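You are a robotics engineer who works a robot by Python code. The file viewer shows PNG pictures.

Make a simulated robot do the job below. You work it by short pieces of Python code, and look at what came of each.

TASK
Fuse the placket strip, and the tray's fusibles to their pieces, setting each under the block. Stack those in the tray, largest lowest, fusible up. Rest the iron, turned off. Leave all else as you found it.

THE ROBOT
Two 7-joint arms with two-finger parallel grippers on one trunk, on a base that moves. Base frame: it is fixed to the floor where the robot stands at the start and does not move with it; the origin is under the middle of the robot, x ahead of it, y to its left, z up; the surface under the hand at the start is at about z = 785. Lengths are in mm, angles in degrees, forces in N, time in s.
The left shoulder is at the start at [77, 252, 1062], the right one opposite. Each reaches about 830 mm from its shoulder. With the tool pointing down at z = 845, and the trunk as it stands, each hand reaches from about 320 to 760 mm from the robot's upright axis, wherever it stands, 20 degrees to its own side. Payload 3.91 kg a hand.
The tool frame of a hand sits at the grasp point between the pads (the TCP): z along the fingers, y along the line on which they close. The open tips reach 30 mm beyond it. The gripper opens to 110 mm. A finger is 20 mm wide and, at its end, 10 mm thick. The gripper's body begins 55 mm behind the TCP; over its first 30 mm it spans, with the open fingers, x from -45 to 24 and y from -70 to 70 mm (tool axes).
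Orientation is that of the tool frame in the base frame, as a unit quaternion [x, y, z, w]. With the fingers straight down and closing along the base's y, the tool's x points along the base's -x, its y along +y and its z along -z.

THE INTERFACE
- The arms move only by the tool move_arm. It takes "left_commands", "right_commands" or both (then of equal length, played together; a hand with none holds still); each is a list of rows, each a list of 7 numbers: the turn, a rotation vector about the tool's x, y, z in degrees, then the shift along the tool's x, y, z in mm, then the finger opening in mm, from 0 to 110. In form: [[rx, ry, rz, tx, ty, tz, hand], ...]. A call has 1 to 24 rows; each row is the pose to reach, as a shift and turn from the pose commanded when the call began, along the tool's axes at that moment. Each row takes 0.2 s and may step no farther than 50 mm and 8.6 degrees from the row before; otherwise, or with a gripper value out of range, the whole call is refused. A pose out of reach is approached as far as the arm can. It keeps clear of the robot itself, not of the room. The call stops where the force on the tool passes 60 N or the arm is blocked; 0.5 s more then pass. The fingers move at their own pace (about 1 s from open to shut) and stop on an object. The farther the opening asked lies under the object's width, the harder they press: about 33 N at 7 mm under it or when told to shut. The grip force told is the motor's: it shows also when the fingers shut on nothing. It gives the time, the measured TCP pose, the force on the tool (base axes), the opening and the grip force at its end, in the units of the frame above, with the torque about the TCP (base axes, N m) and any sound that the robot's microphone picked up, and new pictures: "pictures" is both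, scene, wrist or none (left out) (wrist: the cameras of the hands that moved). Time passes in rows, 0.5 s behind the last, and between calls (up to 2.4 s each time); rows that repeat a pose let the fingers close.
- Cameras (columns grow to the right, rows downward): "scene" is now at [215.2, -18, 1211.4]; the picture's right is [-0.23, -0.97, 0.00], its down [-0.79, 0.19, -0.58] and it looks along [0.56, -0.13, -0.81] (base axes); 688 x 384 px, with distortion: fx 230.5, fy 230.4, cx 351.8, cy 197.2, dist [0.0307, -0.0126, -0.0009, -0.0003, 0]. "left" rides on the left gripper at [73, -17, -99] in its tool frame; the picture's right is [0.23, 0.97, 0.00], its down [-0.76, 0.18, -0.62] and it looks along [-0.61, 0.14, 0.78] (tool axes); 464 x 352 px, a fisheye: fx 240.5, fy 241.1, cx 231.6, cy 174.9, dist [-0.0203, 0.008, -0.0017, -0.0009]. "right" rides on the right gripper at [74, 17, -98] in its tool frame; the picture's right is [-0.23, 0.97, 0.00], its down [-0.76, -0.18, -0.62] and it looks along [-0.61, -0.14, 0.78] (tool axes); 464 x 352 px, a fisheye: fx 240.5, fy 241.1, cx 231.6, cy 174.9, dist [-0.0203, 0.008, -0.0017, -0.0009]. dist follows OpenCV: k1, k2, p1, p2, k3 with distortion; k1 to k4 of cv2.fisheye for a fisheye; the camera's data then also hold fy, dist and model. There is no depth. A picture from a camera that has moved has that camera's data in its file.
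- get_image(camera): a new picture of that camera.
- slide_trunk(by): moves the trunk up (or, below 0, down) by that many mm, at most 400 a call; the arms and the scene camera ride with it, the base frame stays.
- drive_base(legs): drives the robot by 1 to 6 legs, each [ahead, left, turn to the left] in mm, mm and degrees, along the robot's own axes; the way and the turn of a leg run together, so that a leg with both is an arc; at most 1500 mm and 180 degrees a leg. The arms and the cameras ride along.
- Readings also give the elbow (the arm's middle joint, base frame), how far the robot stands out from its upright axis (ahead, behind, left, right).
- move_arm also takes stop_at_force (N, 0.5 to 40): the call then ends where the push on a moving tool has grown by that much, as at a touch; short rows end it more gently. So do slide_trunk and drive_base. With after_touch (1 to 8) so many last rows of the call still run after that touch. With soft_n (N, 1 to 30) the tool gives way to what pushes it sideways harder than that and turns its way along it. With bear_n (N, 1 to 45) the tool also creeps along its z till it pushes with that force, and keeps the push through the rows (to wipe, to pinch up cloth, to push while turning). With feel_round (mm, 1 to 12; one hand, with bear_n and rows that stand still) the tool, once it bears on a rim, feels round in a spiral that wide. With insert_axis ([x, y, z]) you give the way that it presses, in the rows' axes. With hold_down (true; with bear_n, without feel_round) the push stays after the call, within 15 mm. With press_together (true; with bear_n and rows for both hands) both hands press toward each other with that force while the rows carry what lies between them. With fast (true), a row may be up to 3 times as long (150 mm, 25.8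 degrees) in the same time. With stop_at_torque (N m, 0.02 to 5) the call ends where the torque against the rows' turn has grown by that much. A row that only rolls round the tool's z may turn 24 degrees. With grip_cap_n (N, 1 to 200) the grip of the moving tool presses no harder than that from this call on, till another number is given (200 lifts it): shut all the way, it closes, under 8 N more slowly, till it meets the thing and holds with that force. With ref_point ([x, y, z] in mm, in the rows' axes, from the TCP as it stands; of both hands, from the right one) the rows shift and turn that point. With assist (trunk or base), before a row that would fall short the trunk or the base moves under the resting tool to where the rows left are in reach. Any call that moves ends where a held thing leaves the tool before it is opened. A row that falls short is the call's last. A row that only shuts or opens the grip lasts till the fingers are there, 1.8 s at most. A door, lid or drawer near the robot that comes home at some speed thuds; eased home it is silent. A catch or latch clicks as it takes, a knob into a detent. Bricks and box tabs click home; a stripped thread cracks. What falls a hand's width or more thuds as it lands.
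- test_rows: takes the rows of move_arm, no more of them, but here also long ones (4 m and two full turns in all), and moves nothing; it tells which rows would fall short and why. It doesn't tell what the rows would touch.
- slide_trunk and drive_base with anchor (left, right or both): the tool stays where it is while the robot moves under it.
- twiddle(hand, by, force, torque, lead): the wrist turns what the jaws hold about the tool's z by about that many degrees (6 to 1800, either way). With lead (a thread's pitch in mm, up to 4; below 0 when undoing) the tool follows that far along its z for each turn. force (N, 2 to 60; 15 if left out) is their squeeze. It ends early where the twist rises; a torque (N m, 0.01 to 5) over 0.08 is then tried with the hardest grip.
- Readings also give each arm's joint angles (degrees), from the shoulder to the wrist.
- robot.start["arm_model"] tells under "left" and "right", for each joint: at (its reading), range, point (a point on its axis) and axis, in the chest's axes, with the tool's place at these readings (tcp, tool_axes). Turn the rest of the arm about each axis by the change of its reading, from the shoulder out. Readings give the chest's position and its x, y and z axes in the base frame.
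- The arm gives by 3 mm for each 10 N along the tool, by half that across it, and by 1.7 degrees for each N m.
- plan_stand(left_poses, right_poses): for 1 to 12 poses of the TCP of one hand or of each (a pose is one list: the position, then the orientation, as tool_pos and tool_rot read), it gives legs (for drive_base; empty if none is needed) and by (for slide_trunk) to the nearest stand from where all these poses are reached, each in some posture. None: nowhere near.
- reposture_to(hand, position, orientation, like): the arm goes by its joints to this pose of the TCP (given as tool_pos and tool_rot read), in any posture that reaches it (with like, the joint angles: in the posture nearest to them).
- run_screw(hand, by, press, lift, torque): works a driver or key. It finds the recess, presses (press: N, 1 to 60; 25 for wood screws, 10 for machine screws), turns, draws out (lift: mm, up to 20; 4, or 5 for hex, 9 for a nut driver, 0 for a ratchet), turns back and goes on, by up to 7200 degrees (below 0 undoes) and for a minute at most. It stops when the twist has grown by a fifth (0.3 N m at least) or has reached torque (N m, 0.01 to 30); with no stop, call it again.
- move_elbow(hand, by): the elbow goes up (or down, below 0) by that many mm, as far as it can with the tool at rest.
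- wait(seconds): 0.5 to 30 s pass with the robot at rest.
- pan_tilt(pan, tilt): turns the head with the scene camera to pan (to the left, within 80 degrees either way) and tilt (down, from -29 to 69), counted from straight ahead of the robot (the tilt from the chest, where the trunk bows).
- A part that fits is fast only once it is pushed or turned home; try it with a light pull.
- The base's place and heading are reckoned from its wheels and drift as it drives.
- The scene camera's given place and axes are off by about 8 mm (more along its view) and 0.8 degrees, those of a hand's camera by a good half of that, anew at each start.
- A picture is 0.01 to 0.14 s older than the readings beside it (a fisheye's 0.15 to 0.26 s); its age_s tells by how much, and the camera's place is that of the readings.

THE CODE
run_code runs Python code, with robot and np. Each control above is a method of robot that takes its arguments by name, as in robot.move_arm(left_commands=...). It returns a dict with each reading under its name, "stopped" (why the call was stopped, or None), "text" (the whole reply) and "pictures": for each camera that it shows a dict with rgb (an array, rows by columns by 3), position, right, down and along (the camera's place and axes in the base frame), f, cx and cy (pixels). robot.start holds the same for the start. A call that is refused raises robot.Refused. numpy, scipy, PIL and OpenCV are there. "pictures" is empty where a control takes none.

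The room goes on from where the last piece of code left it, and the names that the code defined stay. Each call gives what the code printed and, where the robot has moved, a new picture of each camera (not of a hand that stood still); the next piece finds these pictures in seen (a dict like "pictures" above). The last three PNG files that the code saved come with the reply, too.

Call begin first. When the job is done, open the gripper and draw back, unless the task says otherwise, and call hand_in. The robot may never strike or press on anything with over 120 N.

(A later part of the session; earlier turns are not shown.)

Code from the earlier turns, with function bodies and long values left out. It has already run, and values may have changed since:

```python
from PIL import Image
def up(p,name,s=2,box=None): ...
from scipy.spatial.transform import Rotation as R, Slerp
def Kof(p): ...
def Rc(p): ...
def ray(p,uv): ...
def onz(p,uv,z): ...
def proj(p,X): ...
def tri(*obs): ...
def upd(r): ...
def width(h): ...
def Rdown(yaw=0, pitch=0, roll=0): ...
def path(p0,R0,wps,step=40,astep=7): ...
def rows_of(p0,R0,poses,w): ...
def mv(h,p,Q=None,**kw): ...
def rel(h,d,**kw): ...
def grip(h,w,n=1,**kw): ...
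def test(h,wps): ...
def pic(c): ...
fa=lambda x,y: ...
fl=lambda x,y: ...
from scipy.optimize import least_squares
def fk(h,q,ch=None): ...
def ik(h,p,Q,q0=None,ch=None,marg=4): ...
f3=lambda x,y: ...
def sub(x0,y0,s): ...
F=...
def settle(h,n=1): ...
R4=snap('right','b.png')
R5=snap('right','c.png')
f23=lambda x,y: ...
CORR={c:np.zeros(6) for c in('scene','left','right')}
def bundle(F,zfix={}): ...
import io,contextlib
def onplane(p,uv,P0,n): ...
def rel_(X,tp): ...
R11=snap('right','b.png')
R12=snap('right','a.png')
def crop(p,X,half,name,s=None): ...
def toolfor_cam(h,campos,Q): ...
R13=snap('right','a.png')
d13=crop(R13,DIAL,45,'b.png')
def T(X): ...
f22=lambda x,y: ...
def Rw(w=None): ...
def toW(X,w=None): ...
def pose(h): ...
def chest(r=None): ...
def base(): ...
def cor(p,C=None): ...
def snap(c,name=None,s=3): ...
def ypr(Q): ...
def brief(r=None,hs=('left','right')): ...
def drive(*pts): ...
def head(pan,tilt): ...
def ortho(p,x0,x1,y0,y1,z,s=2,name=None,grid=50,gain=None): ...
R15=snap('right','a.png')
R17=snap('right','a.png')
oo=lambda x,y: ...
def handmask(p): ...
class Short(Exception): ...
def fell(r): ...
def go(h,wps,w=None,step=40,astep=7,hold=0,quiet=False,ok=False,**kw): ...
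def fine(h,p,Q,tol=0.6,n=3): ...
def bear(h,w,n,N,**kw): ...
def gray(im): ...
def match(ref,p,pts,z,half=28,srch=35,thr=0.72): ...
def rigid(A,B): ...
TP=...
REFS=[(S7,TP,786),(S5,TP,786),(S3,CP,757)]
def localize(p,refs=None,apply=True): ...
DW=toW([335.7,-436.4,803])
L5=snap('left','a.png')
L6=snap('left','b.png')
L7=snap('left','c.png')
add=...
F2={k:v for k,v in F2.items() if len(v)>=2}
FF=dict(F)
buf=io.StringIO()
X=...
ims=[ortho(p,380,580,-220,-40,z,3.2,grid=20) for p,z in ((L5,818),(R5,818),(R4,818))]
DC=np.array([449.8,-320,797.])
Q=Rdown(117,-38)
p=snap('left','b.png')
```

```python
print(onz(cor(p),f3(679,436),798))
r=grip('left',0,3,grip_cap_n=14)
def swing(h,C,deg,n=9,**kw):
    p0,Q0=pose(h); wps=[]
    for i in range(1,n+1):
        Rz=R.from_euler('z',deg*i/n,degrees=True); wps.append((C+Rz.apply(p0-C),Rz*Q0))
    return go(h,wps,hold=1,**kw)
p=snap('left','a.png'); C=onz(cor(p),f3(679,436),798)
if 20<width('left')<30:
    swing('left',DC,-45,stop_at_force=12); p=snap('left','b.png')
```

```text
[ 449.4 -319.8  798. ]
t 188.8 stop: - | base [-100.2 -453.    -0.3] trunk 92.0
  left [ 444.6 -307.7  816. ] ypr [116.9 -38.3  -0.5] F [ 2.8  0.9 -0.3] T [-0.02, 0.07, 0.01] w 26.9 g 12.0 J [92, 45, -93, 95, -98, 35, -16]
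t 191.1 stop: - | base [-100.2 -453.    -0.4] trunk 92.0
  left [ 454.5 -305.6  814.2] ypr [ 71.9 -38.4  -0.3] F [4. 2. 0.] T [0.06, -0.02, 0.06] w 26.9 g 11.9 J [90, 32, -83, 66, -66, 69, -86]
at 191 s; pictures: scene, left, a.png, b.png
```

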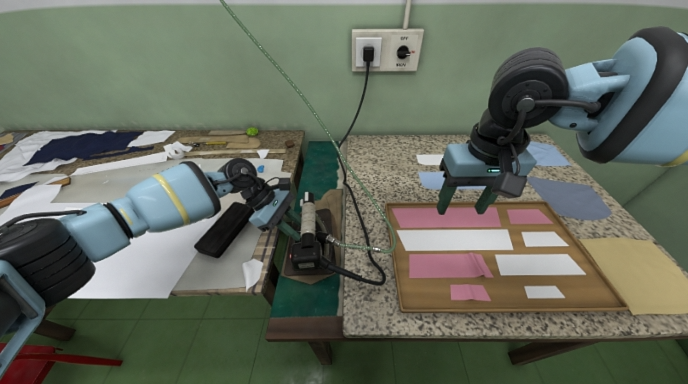

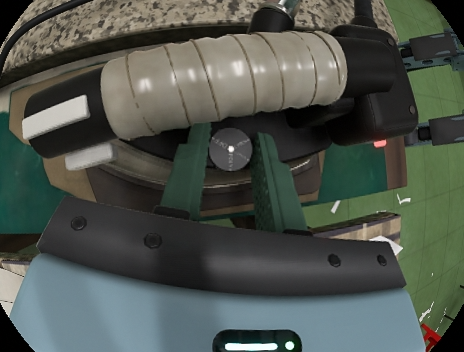

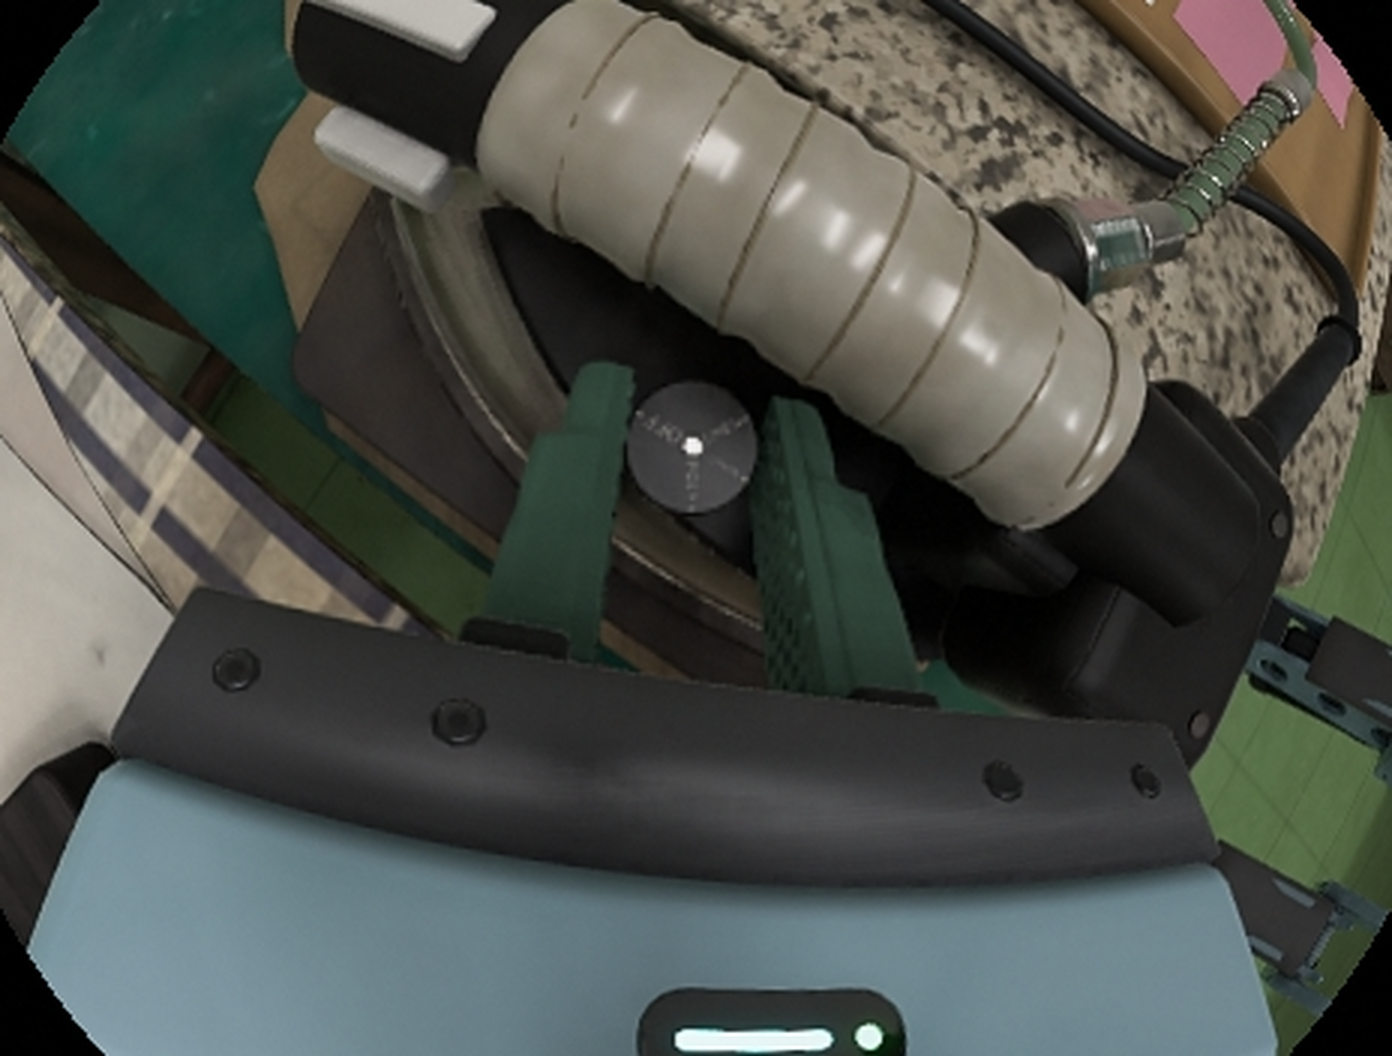

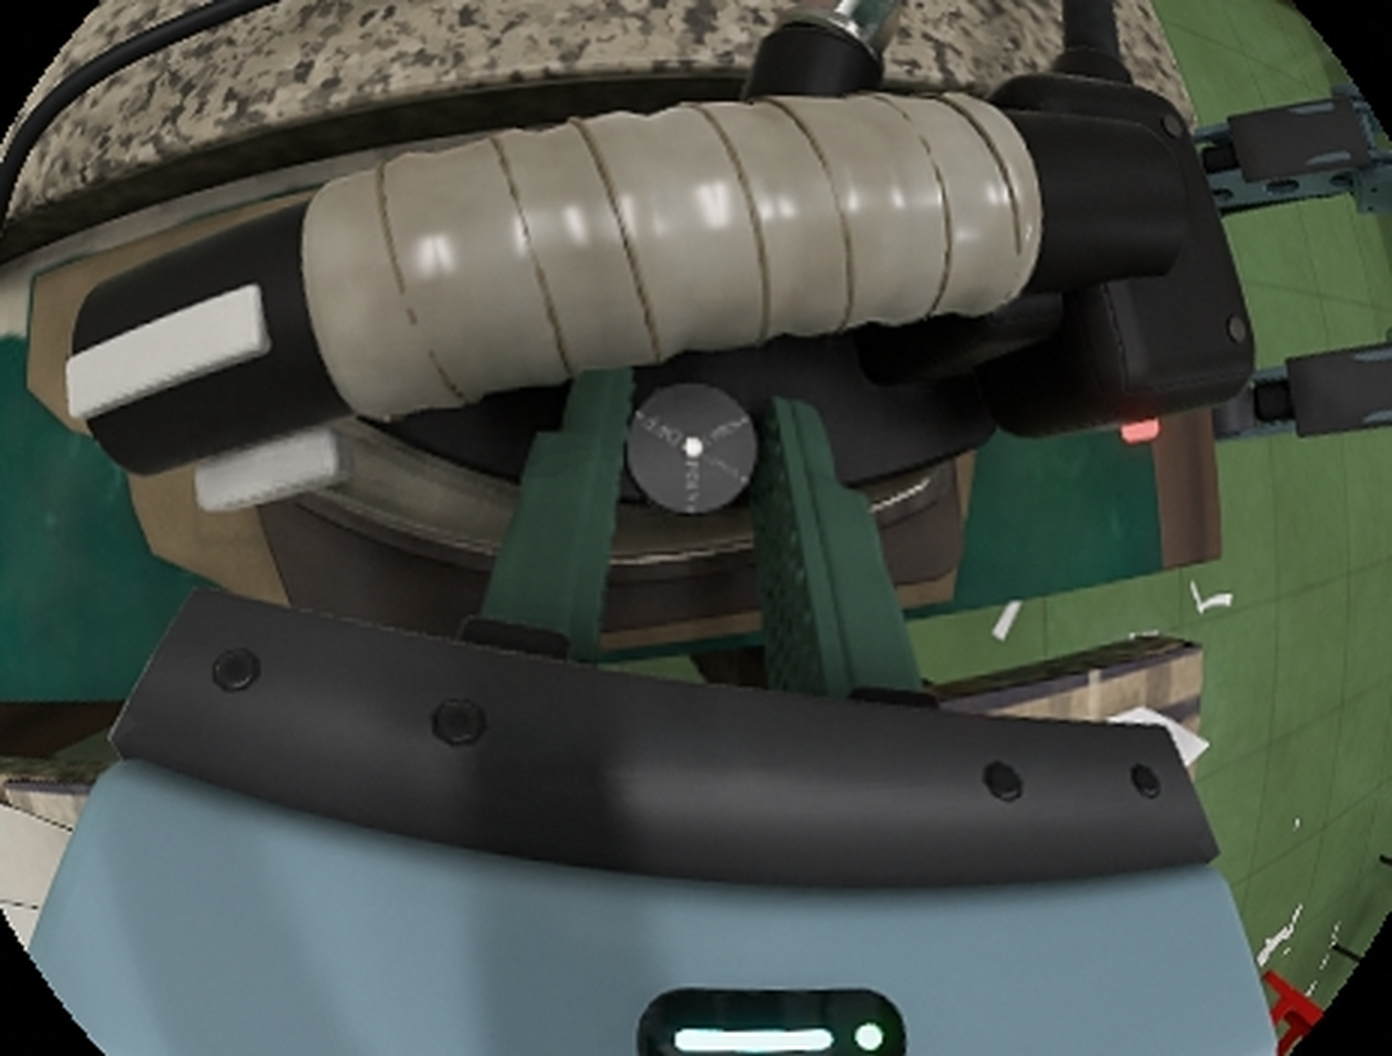

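```python
T_ON=190.0
def stroke(deg,y0,cap=14):
    grip('left',38,2)
    cur=ypr(pose('left')[1])[0]; n=max(1,int(abs(y0-cur)/7))
    wps=[]
    for y in np.linspace(cur,y0,n+1)[1:]:
        Q=Rdown(y,-38); wps.append((DC-Q.apply([0,0,23.5]),Q))
    go('left',wps,hold=1,quiet=True,stop_at_force=8)
    grip('left',0,2,grip_cap_n=cap)
    assert 22<width('left')<30
    swing('left',DC,deg,n=max(2,int(abs(deg)/6)),stop_at_force=12)
stroke(-38,113); stroke(-37,113)
grip('left',38,2)
Q=Rdown(85,-38); go('left',[(DC-pose('left')[1].apply([0,0,45]),None),(DC-Q.apply([0,0,70]),Q)],hold=2)
p=snap('left','a.png'); ortho(p,420,490,-355,-285,798,12,'b.png',grid=10)
```

```text
t 192.2 stop: - | base [-100.2 -453.    -0.3] trunk 91.0
  left [ 454.5 -305.6  814.1] ypr [ 71.9 -38.4  -0.3] F [-0.1  0.3  0.3] T [0.01, -0.06, -0.02] w 37.8 g 0.0 J [90, 32, -83, 66, -66, 69, -86]
t 195.9 stop: - | base [-100.2 -453.    -0.3] trunk 91.0
  left [ 444.5 -307.3  816.6] ypr [113.1 -38.1  -0.3] F [ 4.3  1.9 -0.2] T [0.06, -0.18, 0.09] w 26.5 g 12.6 J [91, 45, -91, 94, -93, 38, -24]
t 197.5 stop: - | base [-100.2 -453.    -0.3] trunk 91.0
  left [ 451.9 -307.8  817.1] ypr [ 75.2 -38.1  -0.1] F [3.  1.8 0.4] T [0.01, 0.06, 0.02] w 26.5 g 13.1 J [90, 34, -84, 70, -68, 66, -81]
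t 198.3 stop: - | base [-100.2 -453.    -0.3] trunk 91.0
  left [ 449.7 -308.   817.8] ypr [ 74.9 -38.2   0.2] F [ 1.2  0.4 -0.2] T [0.0, -0.01, -0.04] w 37.6 g 0.0 J [90, 34, -84, 69, -67, 66, -81]
t 200.9 stop: stopped in row 10 (left hand): the force on the tool changed by as much as was asked; the commanded pose now l | base [-100.2 -453.    -0.3] trunk 90.0
  left [ 446.7 -306.2  815.1] ypr [107.2 -37.9  -0. ] F [-0.4  0.2  1.5] T [0.04, 0.01, -0.02] w 37.6 g 0.1 J [91, 44, -91, 90, -84, 40, -37]
t 202.0 stop: - | base [-100.2 -453.    -0.3] trunk 90.0
  left [ 446.2 -307.8  815.6] ypr [106.9 -37.9   0.3] F [-3.  -0.5  0.7] T [0.03, -0.02, -0.01] w 27.0 g 12.6 J [91, 43, -91, 90, -84, 41, -37]
t 203.8 stop: - | base [-100.2 -452.9   -0.3] trunk 90.0
  left [ 453.2 -307.   815.9] ypr [ 69.9 -38.2   0.4] F [-4.4 -0.3  3.1] T [0.02, 0.18, -0.03] w 27.0 g 12.4 J [91, 31, -84, 64, -66, 71, -87]
t 205.0 stop: - | base [-100.2 -453.    -0.3] trunk 90.0
  left [ 453.6 -307.8  814.7] ypr [ 69.9 -38.2   0.4] F [-0.2 -0.1  0. ] T [0.03, -0.02, -0.03] w 37.9 g 0.1 J [91, 31, -84, 64, -66, 71, -87]
t 206.3 stop: - | base [-100.2 -453.    -0.3] trunk 90.0
  left [ 454.4 -276.7  854.1] ypr [ 85.2 -37.7  -0.7] F [ 0.2 -0.2 -0.2] T [-0.01, -0.0, 0.01] w 37.9 g 0.1 J [92, 42, -83, 79, -69, 62, -70]
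at 206 s; pictures: scene, left, a.png, b.png
```

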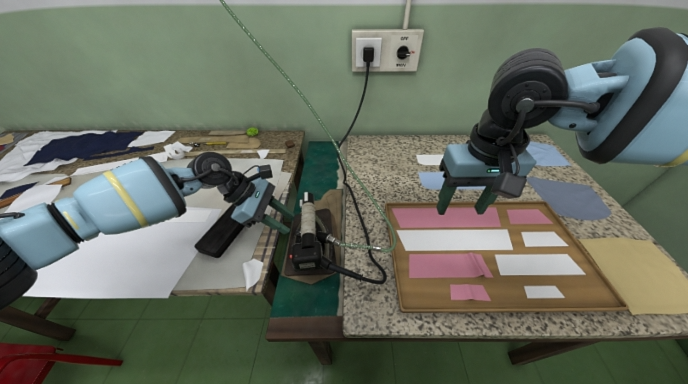

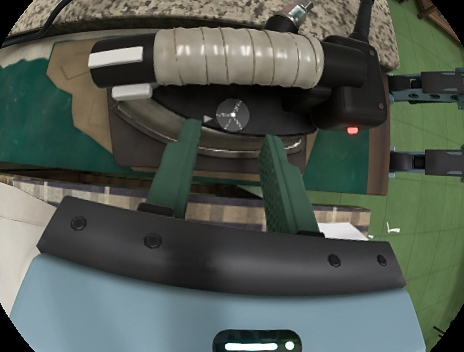

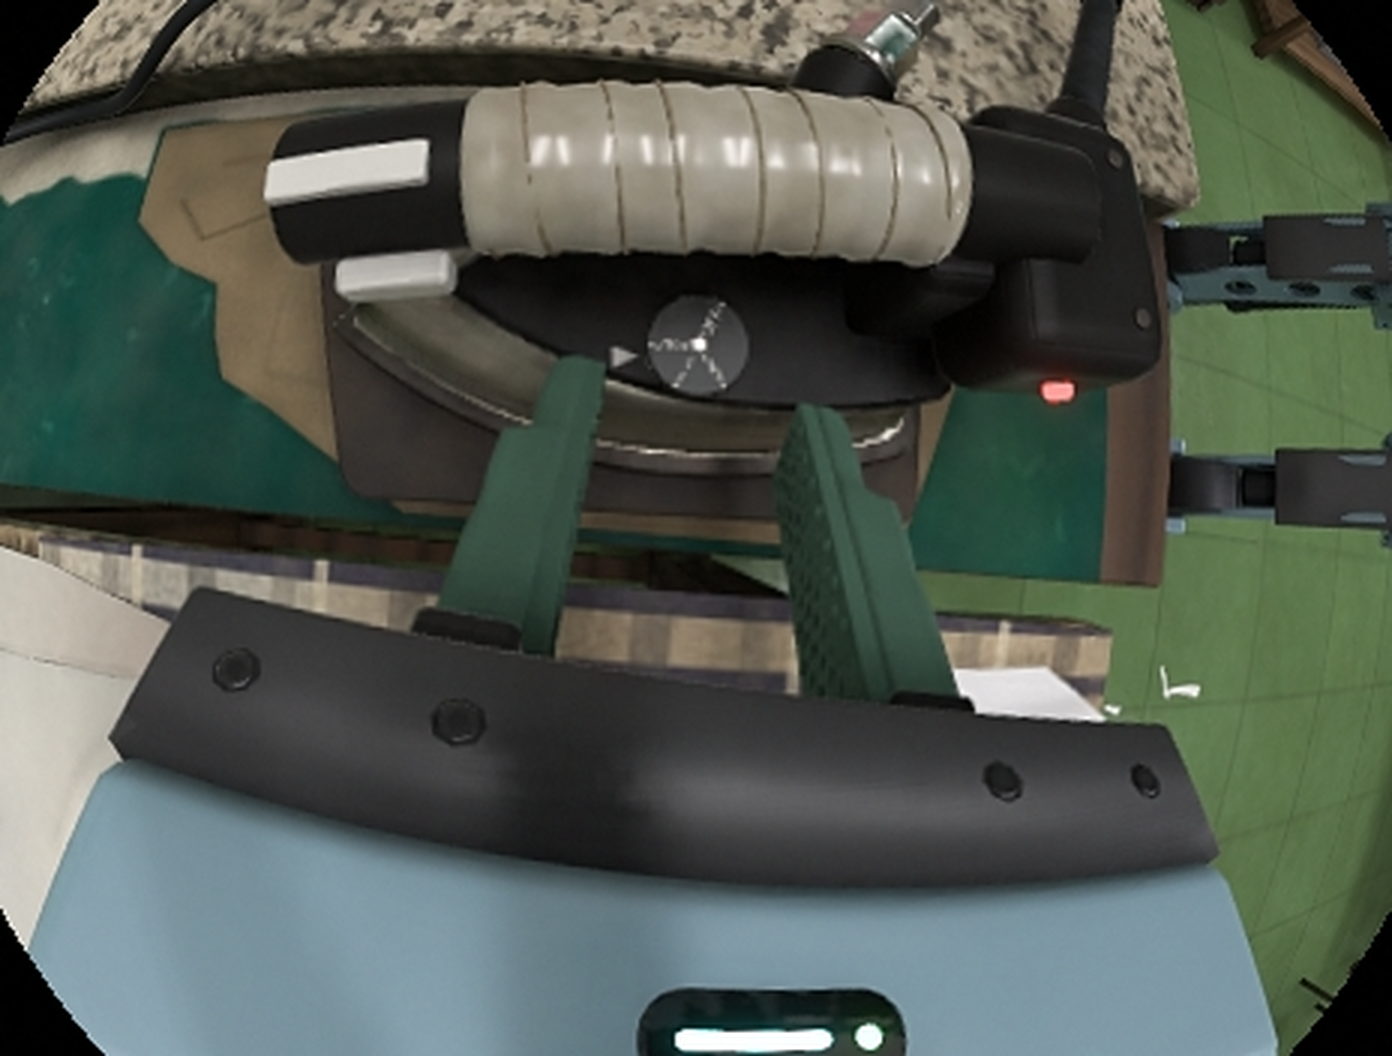

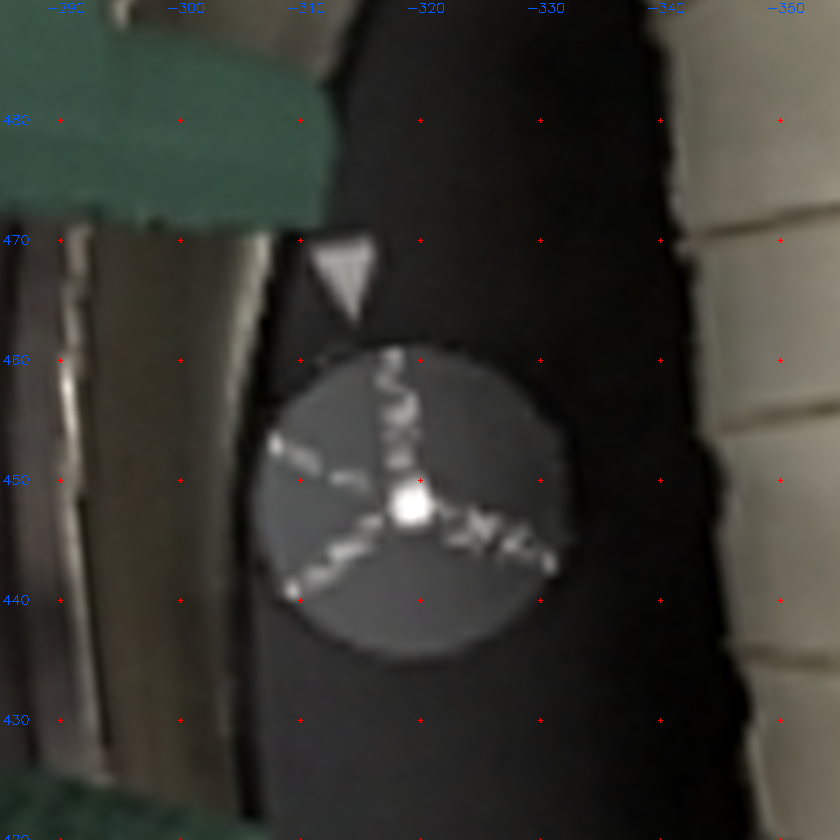

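```python
def lampval(p,uv=(352,130)):
    a=p['rgb'][uv[1]-4:uv[1]+5,uv[0]-5:uv[0]+6,0]; return int(np.sort(a.ravel())[-10:].mean())
log=[]
for i in range(60):
    r=upd(robot.wait(seconds=2)); q=pic('left'); log.append((r['time_s'],lampval(q)))
    if log[-1][1]<180: break
print(log)
```

```text
[(208.3, 255), (210.3, 255), (212.3, 255), (214.3, 255), (216.3, 255), (218.3, 255), (220.3, 250), (222.3, 255), (224.3, 254), (226.3, 254), (228.3, 255), (230.3, 255), (232.3, 251), (234.3, 255), (236.3, 254), (238.3, 251), (240.3, 255), (242.3, 252), (244.3, 236), (246.3, 248), (248.3, 255), (250.3, 239), (252.3, 231), (254.3, 244), (256.3, 250), (258.3, 255), (260.3, 254), (262.3, 250), (264.3, 245), (266.3, 255), (268.3, 247), (270.3, 254), (272.3, 254), (274.3, 255), (276.3, 99)]
at 276 s; pictures: scene
```

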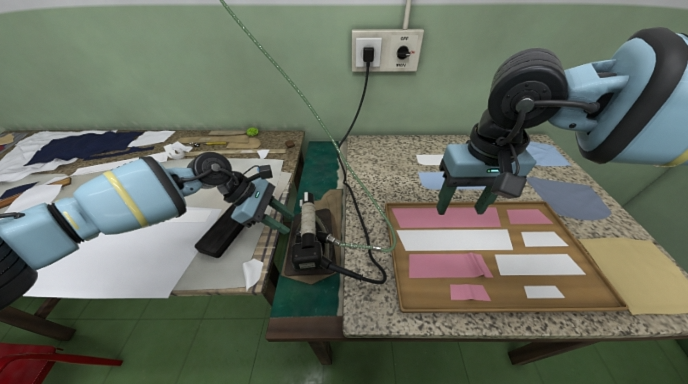

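```python
Q=pose('left')[1]; rel('left',-Q.apply([0,0,60]),quiet=True)
BLK=np.array([461,-117.5,823.]); BY=-17.5
go('left',[([460,-160,930],Rdown(60)),([461,-117,900],Rdown(BY))],w=88,hold=2,quiet=True)
p=snap('left'); ortho(p,360,560,-210,-30,815,4,'a.png',grid=20)
def chest_at(b):
    c,C=chest(); b0=base(); return c+np.array([b[0]-b0[0],b[1]-b0[1],0]),C
ch=chest_at((20,180))
for pp,y in (([440,-347,852],-175),([440,-347,960],-175),([522,20,898],-90),([522,350,898],-90),([522,350,950],-90),([640,0,898],-90),([640,250,898],-90)):
    print('R',pp,*ik('right',np.array(pp,float),Rdown(y),[100,40,-85,100,-95,85,0],ch))
for pp,y in (([515,330,823],90),([515,30,823],90),([515,520,880],90),([640,-20,823],90),([640,200,823],90)):
    print('L',pp,*ik('left',np.array(pp,float),Rdown(y),[100,40,-85,100,-95,85,0],ch))
```

```text
R [440, -347, 852] [ 94.1  81.1 -88.   96.1 -95.1  72.6  10.6] 0.0
R [440, -347, 960] [103.8  84.3 -80.9 100.2 -91.2  88.9  10.6] 0.0
R [522, 20, 898] [103.6  35.3 -88.5  98.7 -99.3  86.7 -26.6] 0.0
R [522, 350, 898] [104.6 -19.  -90.   49.4 -99.1  84.8 -21.5] 10.6
R [522, 350, 950] [111.2 -19.  -90.   50.3 -92.9  87.6 -20.8] 8.6
R [640, 0, 898] [105.3  23.2 -87.5  64.  -96.9  85.5 -49.3] 0.0
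R [640, 250, 898] [106.5 -19.  -90.1  21.8 -95.2  82.3 -49. ] 11.8
L [515, 330, 823] [  97.5   33.2  -93.    95.6 -105.3   79.5  -25.7] 0.0
L [515, 30, 823] [  96.8  -19.   -93.    45.4 -103.7   80.5  -23.8] 0.0
L [515, 520, 880] [100.3  58.9 -87.5 100.1 -98.8  82.  -48.1] 0.0
L [640, -20, 823] [  98.1  -19.   -90.    34.5 -104.5   67.3  -34.9] 87.4
L [640, 200, 823] [ 99.4  -4.4 -90.3  35.6 -99.5  78.5 -48.9] 0.0
at 281 s; pictures: scene, left, a.png
```

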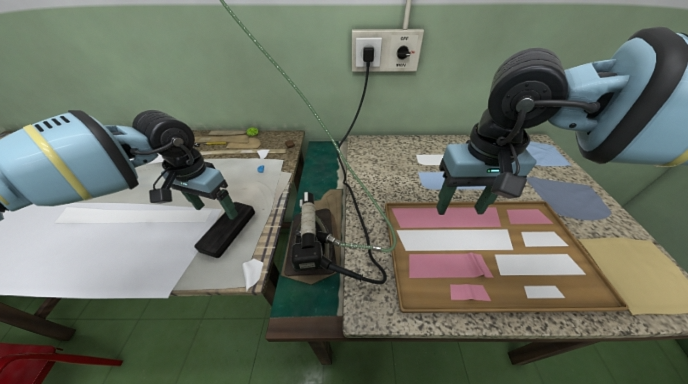

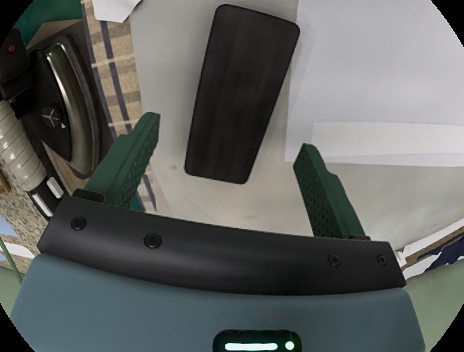

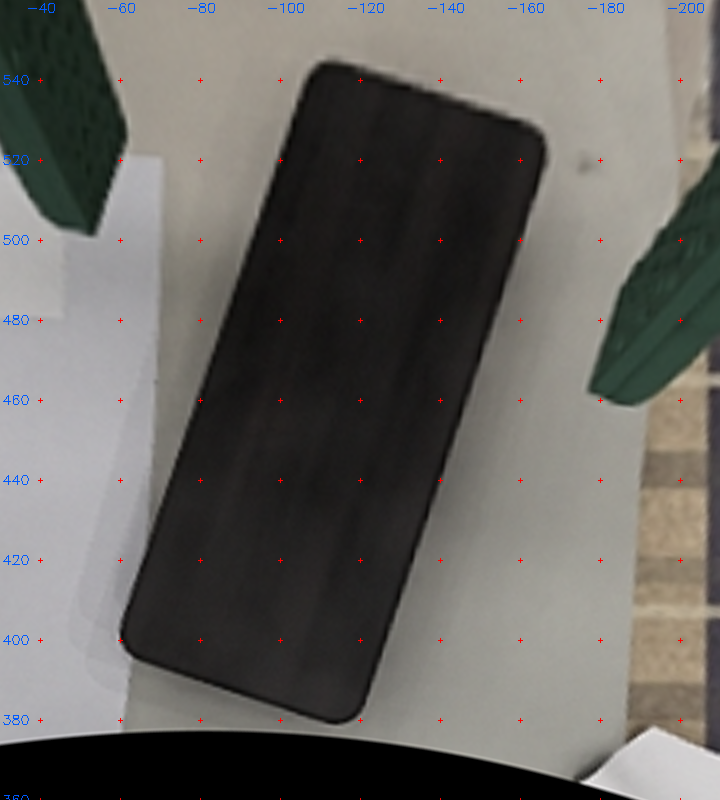

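```python
def intool(p,uv,z=30):
    c=cor(p); o=p['tq'].inv().apply(c['position']-p['tp']); d=p['tq'].inv().apply(ray(c,uv)); return o+d*((z-o[2])/d[:,2])[:,None]
print(intool(L5,[f3(429,335),f3(427,410),f3(953,441),f3(921,510)]))
print(intool(L7,[f3(600,361),f3(805,405),f3(779,470)]))
print(intool(R15,[f3(449,411),f3(479,481),f3(968,309),f3(972,382)]))
print(intool(R17,[f3(622,370),f3(644,435),f3(778,340)]))
```

```text
[[  9.5 -52.9  30. ]
 [ -7.9 -52.7  30. ]
 [  9.5  58.3  30. ]
 [ -9.6  58.6  30. ]]
[[  9.1 -19.   30. ]
 [  8.6  23.7  30. ]
 [ -8.2  23.   30. ]]
[[ 17.1 -56.2  30. ]
 [ -2.2 -57.   30. ]
 [ 15.2  56.1  30. ]
 [ -2.   56.1  30. ]]
[[  7.1 -21.8  30. ]
 [ -9.1 -21.6  30. ]
 [  6.5  10.7  30. ]]
at 281 s; pictures: none, as the robot has not moved
```

```python
NOM={}
for p in (L5,): NOM['left']=(p['tq'].inv().apply(toW(p['position'],p['W'])-p['tp']), p['tq'].inv().as_matrix()@Rw(p['W']).as_matrix()@Rc(p))
p=snap('right'); NOM['right']=(p['tq'].inv().apply(toW(p['position'],p['W'])-p['tp']), p['tq'].inv().as_matrix()@Rw(p['W']).as_matrix()@Rc(p))
print(NOM['left'][0],NOM['right'][0])
def toolcam(h,C=None):
    x=(C or CORR)[h]; o,M=NOM[h]; q={k:L5[k] for k in('f','fy','cx','cy','dist','model')}
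    M2=M@R.from_rotvec(x[:3],degrees=True).as_matrix(); q['position']=o+M@x[3:]; q['right'],q['down'],q['along']=M2.T; return q
TIPS={'left':[f3(429,335),f3(427,410),f3(953,441),f3(921,510)],'right':[f3(449,411),f3(479,481),f3(968,309),f3(972,382)]}
for h in TIPS: print(h,onz(toolcam(h),TIPS[h],30))
def bundle(F,zfix={},show=()):
    names=list(F); X0=np.array([tri(*[(cor(p),uv) for p,uv in F[k]])[0] for k in names]); cams=['scene','left','right']
    def res(x):
        C={c:x[6*i:6*i+6] for i,c in enumerate(cams)}; X=x[18:].reshape(-1,3); o=[]; cache={}
        for k,Xk in zip(names,X):
            for p,uv in F[k]:
                if id(p) not in cache: cache[id(p)]=cor(p,C)
                o+=list((proj(cache[id(p)],Xk)[0]-uv)/0.7)
            if k in zfix: o.append((Xk[2]-zfix[k][0])/zfix[k][1])
        for c,s in zip(cams,(1,.6,.6)): o+=list(C[c][:3]/(0.6*s))+list(C[c][3:]/(6*s))
        for h in TIPS: o+=list(onz(toolcam(h,C),TIPS[h],30).mean(0)[:2]/0.3)*6
        return np.array(o)
    s=least_squares(res,np.r_[np.concatenate([CORR[c] for c in cams]),X0.ravel()],loss='soft_l1',max_nfev=15)
    for i,c in enumerate(cams): CORR[c]=s.x[6*i:6*i+6]; print(c,np.round(CORR[c],2).tolist())
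    X=dict(zip(names,s.x[18:].reshape(-1,3)))
    for k in show: print(k,X[k],[round(float(np.linalg.norm(proj(cor(p),X[k])[0]-uv)),1) for p,uv in F[k]])
    return X
FF=dict(F); FF.update(F2)
X=bundle(FF,{k:(761,0.7) for k in F2},list(add))
for h in TIPS: print(h,onz(toolcam(h),TIPS[h],30))
```

```text
[ 72.7 -17.  -97.7] [  75.5   18.  -100.2]
left [[  9.5 -52.9  30. ]
 [ -7.9 -52.7  30. ]
 [  9.5  58.3  30. ]
 [ -9.6  58.6  30. ]]
right [[  9.9 -56.6  30. ]
 [ -9.6 -57.2  30. ]
 [  9.5  56.8  30. ]
 [ -7.9  57.   30. ]]
scene [0.91, -0.09, 0.06, 6.03, 2.11, 7.9]
left [0.0, 0.44, 0.4, -0.62, 0.13, -1.13]
right [-0.07, -0.09, -0.46, -2.08, 7.09, 0.43]
st1 [ 411.2 -253.7  782.8] [0.4, 0.3, 0.3, 0.5, 0.4, 0.4, 1.0, 1.3]
st2 [ 479.4 -254.1  782.4] [0.5, 0.1, 0.2, 0.5, 0.5, 0.8, 0.8, 1.8]
st3 [ 547.4 -253.9  783.5] [1.1, 0.6, 0.3, 0.6, 0.5, 1.2, 1.8, 2.6]
spot [ 540.5 -190.3  785.4] [0.5, 0.1, 0.3, 0.6, 0.6, 0.6, 2.3]
cloth corner [540.3 -66.6 786.7] [0.5, 0.2, 0.2, 0.3, 0.2, 1.0, 0.7, 1.6]
scrap1 [ 377.4 -209.9  787.8] [0.2, 0.7, 0.6, 0.6, 0.4, 0.6, 1.2]
scrap2 [ 359.8 -187.8  786.8] [0.8, 0.3, 0.3, 0.8, 1.1, 0.6]
strip fr [535.9 -38.3 787.8] [0.2, 1.6, 0.5]
strip nr [493.4 -38.3 788.1] [1.2, 0.1, 0.4, 0.1, 0.9]
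card notch [ 632.7 -350.3  728.2] [1.0, 0.3, 0.3, 0.6, 1.6]
card c2 [ 620.2 -312.8  729.3] [1.0, 0.4, 0.2, 0.2, 0.4, 2.6]
card c3 [ 692.  -386.7  719. ] [0.8, 0.3, 0.1, 1.4, 0.2]
dialR [ 449.5 -319.4  800.2] [1.1, 3.5, 1.7, 0.5, 1.1]
markR [ 468.7 -317.6  787.9] [1.3, 3.3, 1.7, 0.4]
screw1R [ 351.6 -329.9  850.1] [0.9, 2.3, 0.9, 2.5, 1.0]
screw2R [ 355.2 -372.   850.3] [0.4, 1.2, 1.4, 1.0]
left [[  9.4 -56.4  30. ]
 [ -8.3 -56.1  30. ]
 [  9.1  56.4  30. ]
 [-10.3  56.8  30. ]]
right [[  9.5 -56.6  30. ]
 [ -9.9 -57.2  30. ]
 [  9.2  56.9  30. ]
 [ -8.2  57.1  30. ]]
at 281 s; pictures: none, as the robot has not moved
```

```python
p=snap('left'); c=onz(cor(p),[(216,3),(303,23),(247,186),(183,177)],815); print(c,c.mean(0))
BLK=np.array([462,-116,823.])
mv('left',BLK+[0,0,40],Rdown(BY),quiet=True)
r=mv('left',BLK,Rdown(BY),stop_at_force=4)
assert not r['stopped']
grip('left',0,3,grip_cap_n=200)
BLK0=pose('left'); 
rel('left',[0,0,60],step=15,hold=3); snap('left','a.png')
```

```text
[[ 376.6 -122.4  815. ]
 [ 394.   -59.   815. ]
 [ 548.7 -108.8  815. ]
 [ 531.4 -172.   815. ]] [ 462.7 -115.6  815. ]
t 284.2 stop: - | base [-100.2 -453.    -0.3] trunk 90.0
  left [ 462.7 -114.2  823.3] ypr [-17.4   0.1  -0.4] F [-0.8  0.1 -0.6] T [-0.02, 0.01, -0.02] w 88.5 g 0.0 J [102, 47, -96, 78, -95, 73, -164]
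t 285.1 stop: - | base [-100.2 -453.    -0.3] trunk 90.0
  left [ 462.5 -114.2  823.2] ypr [-17.5   0.2  -0.3] F [-0.2 -0.3  0. ] T [-0.04, 0.04, 0.02] w 65.6 g 32.8 J [102, 47, -96, 78, -95, 73, -164]
t 286.6 stop: - | base [-100.2 -453.    -0.3] trunk 90.0
  left [ 461.6 -114.3  880.3] ypr [-17.5   0.2  -0.3] F [-0.  -0.1 -3.1] T [-0.02, 0.0, 0.0] w 65.6 g 33.3 J [107, 49, -94, 82, -93, 79, -164]
at 287 s; pictures: scene, left, a.png
```

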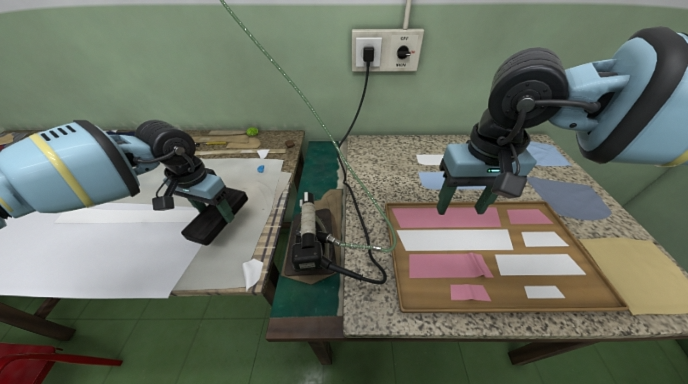

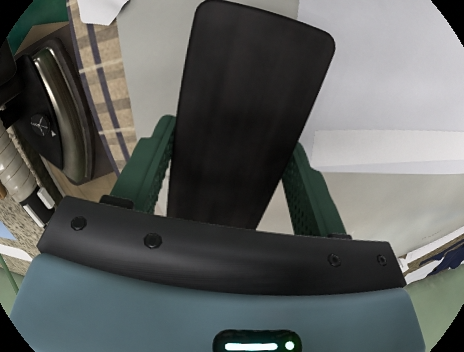

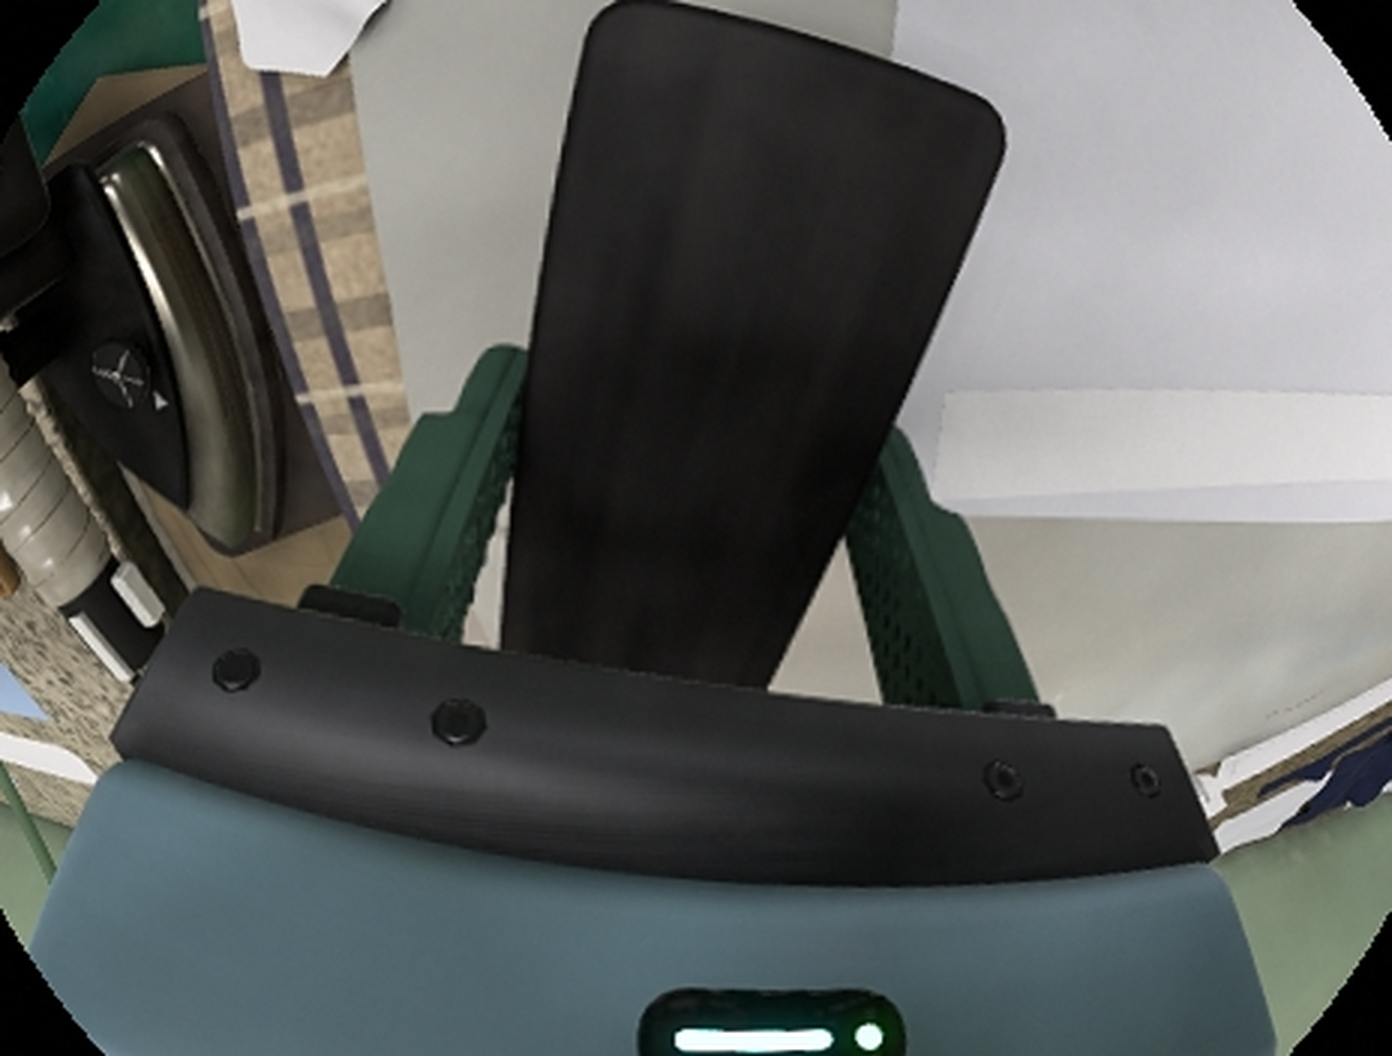

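```python
go('left',[([420,-80,960],Rdown(10)),([400,-60,960],Rdown(90))],quiet=True)
mv('right',[300,-830,1030],Rdown(-60),quiet=True)
drive((-100,100,0),(20,170,0))
head(0,50); V9=snap('scene','a.png',2.2); localize(V9)
ortho(V9,440,600,-90,480,787,2.6,'b.png',grid=20,gain=(120,230))
```

```text
t 299.5 stop: - | base [ 16.4 185.4   0.6] trunk 85.0
  left [510.1 586.3 961.1] ypr [91.  -0.1  0.1] F [-0.3  0.4 -3.7] T [0.01, 0.01, -0.06] w 65.6 g 32.5 J [113, 64, -92, 97, -91, 88, -56]
  right [ 417.6 -184.  1031.9] ypr [-59.  -0.   0.] F [-0.7  0.2  0.2] T [0.02, -0.03, 0.03] w 59.9 g 0.1 J [131, 76, -100, 120, -83, 94, -76]
localize: 54/57, rms 1.0, turn -0.71, shift [ -0.1 -17.6] at [690.4 -47.6]
at 301 s; pictures: scene, right, left, a.png, b.png
```

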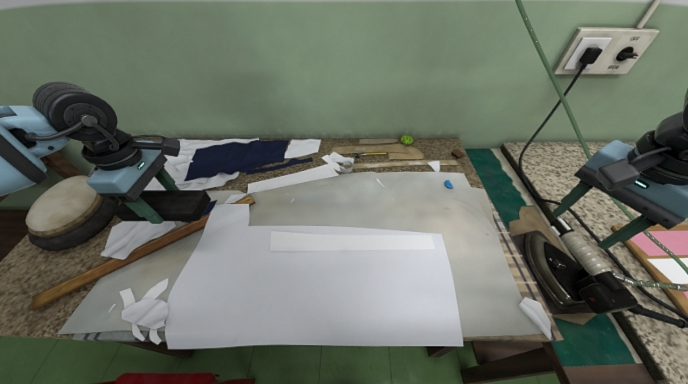

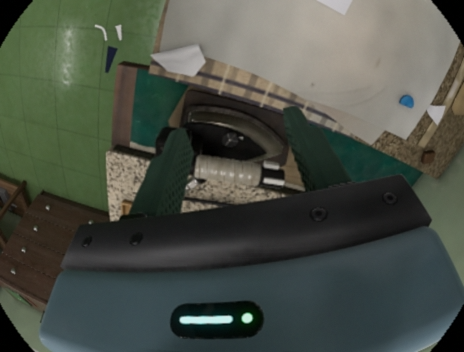

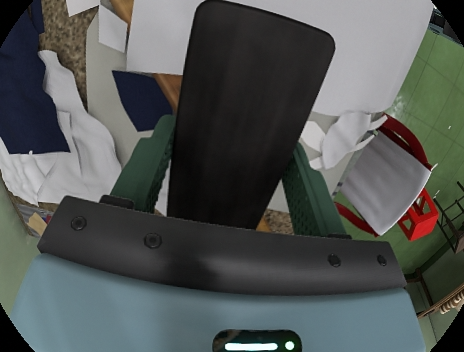

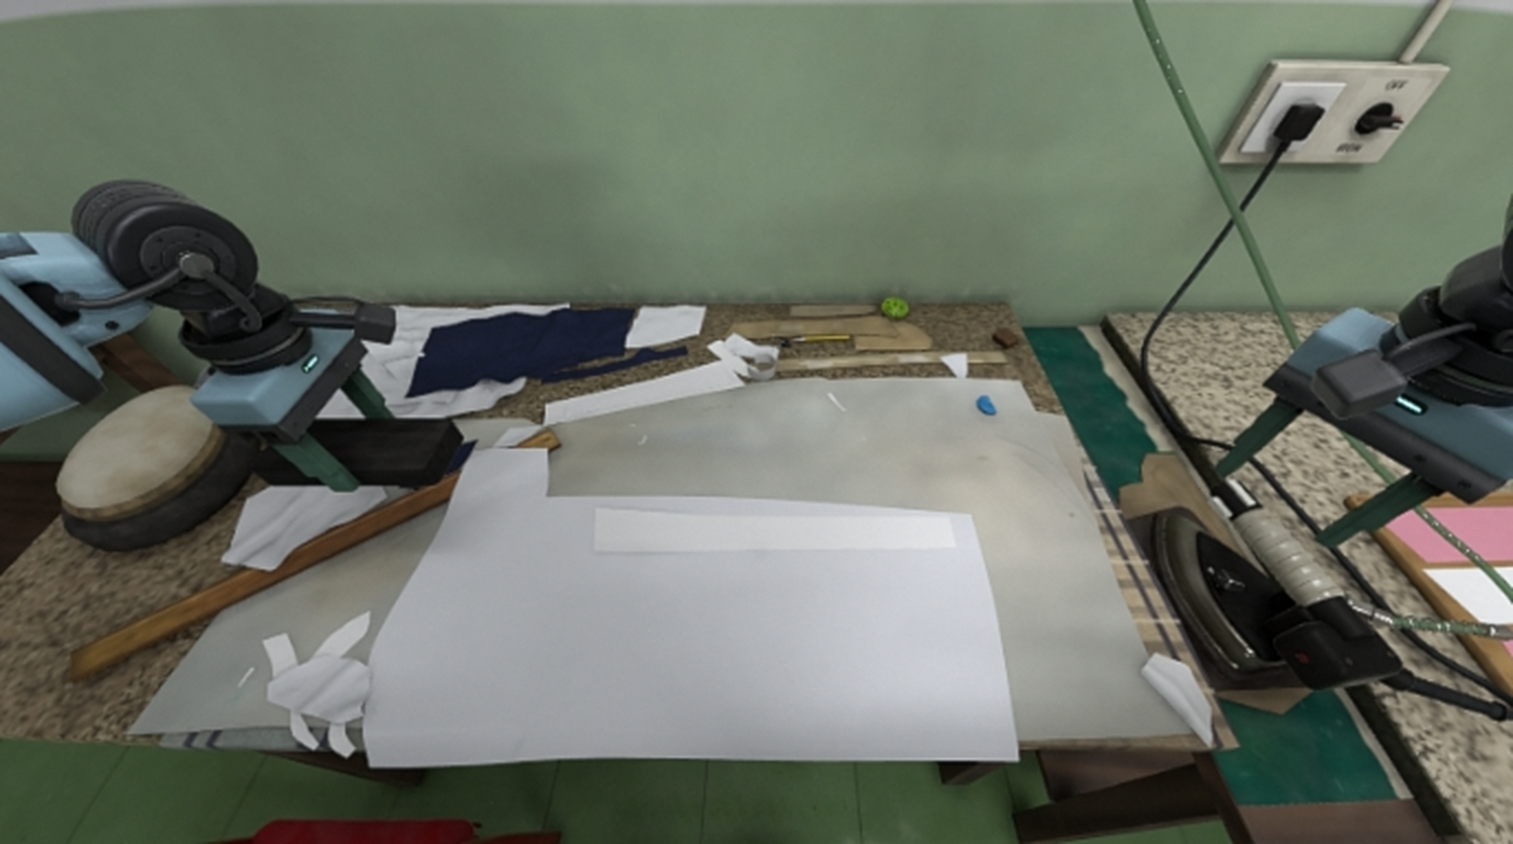

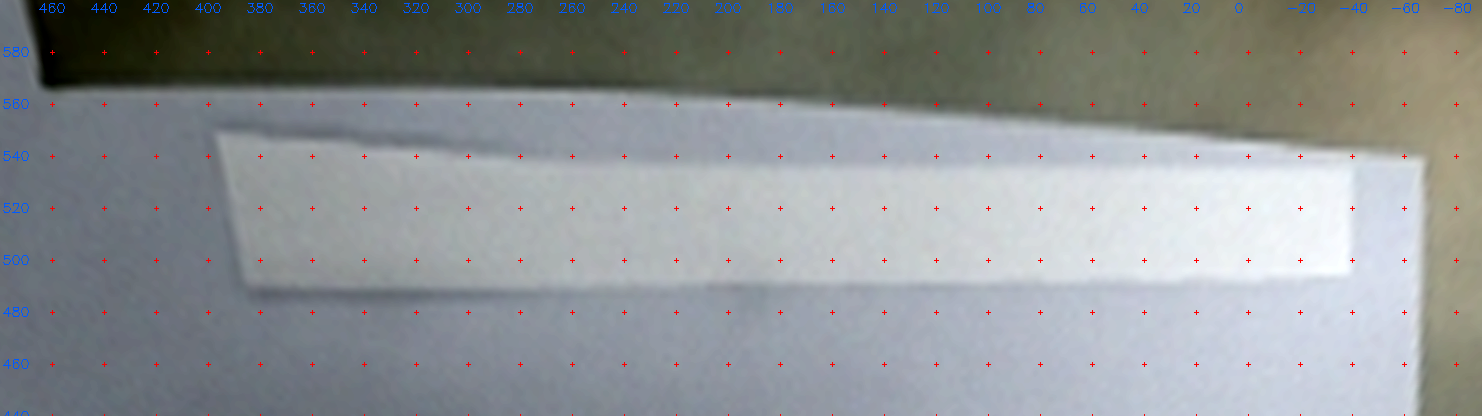

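```python
REFS.append((V9,TP,786))
mv('left',[440,620,960],Rdown(90),quiet=True)
def avgsnap(c,n=4):
    p=snap(c); a=[p['rgb'].astype(float)]+[pic(c)['rgb'].astype(float) for i in range(n-1)]; p['rgb']=np.mean(a,0).round().astype(np.uint8); return p
go('right',[([470,-100,950],Rdown(-20)),([535,50,890],Rdown(0))],w=110,hold=2,quiet=True); B1=avgsnap('right')
mv('right',[535,260,890],Rdown(0),hold=2); B2=avgsnap('right'); up(B2,'a.png',3)
def strip_o(p,v0,v1,u0=465,u1=580,s=4):
    im=ortho(p,u0,u1,v0,v1,787,s,grid=0); m=np.median(im[...,1]); return np.clip((im.astype(float)-m)*3.0+140,0,255).astype(np.uint8)
Image.fromarray(np.vstack([strip_o(B1,-90,250),strip_o(B2,100,440)])).save('b.png')
```

```text
t 307.1 stop: - | base [ 19.4 176.2  -0.1] trunk 85.0
  right [536.9 259.3 888.6] ypr [-0.1  0.2  0.1] F [0.5 0.4 0.3] T [0.0, -0.01, 0.01] w 110.0 g 0.0 J [108, -6, -101, 62, -90, 79, -111]
at 307 s; pictures: scene, right, left, a.png, b.png
```

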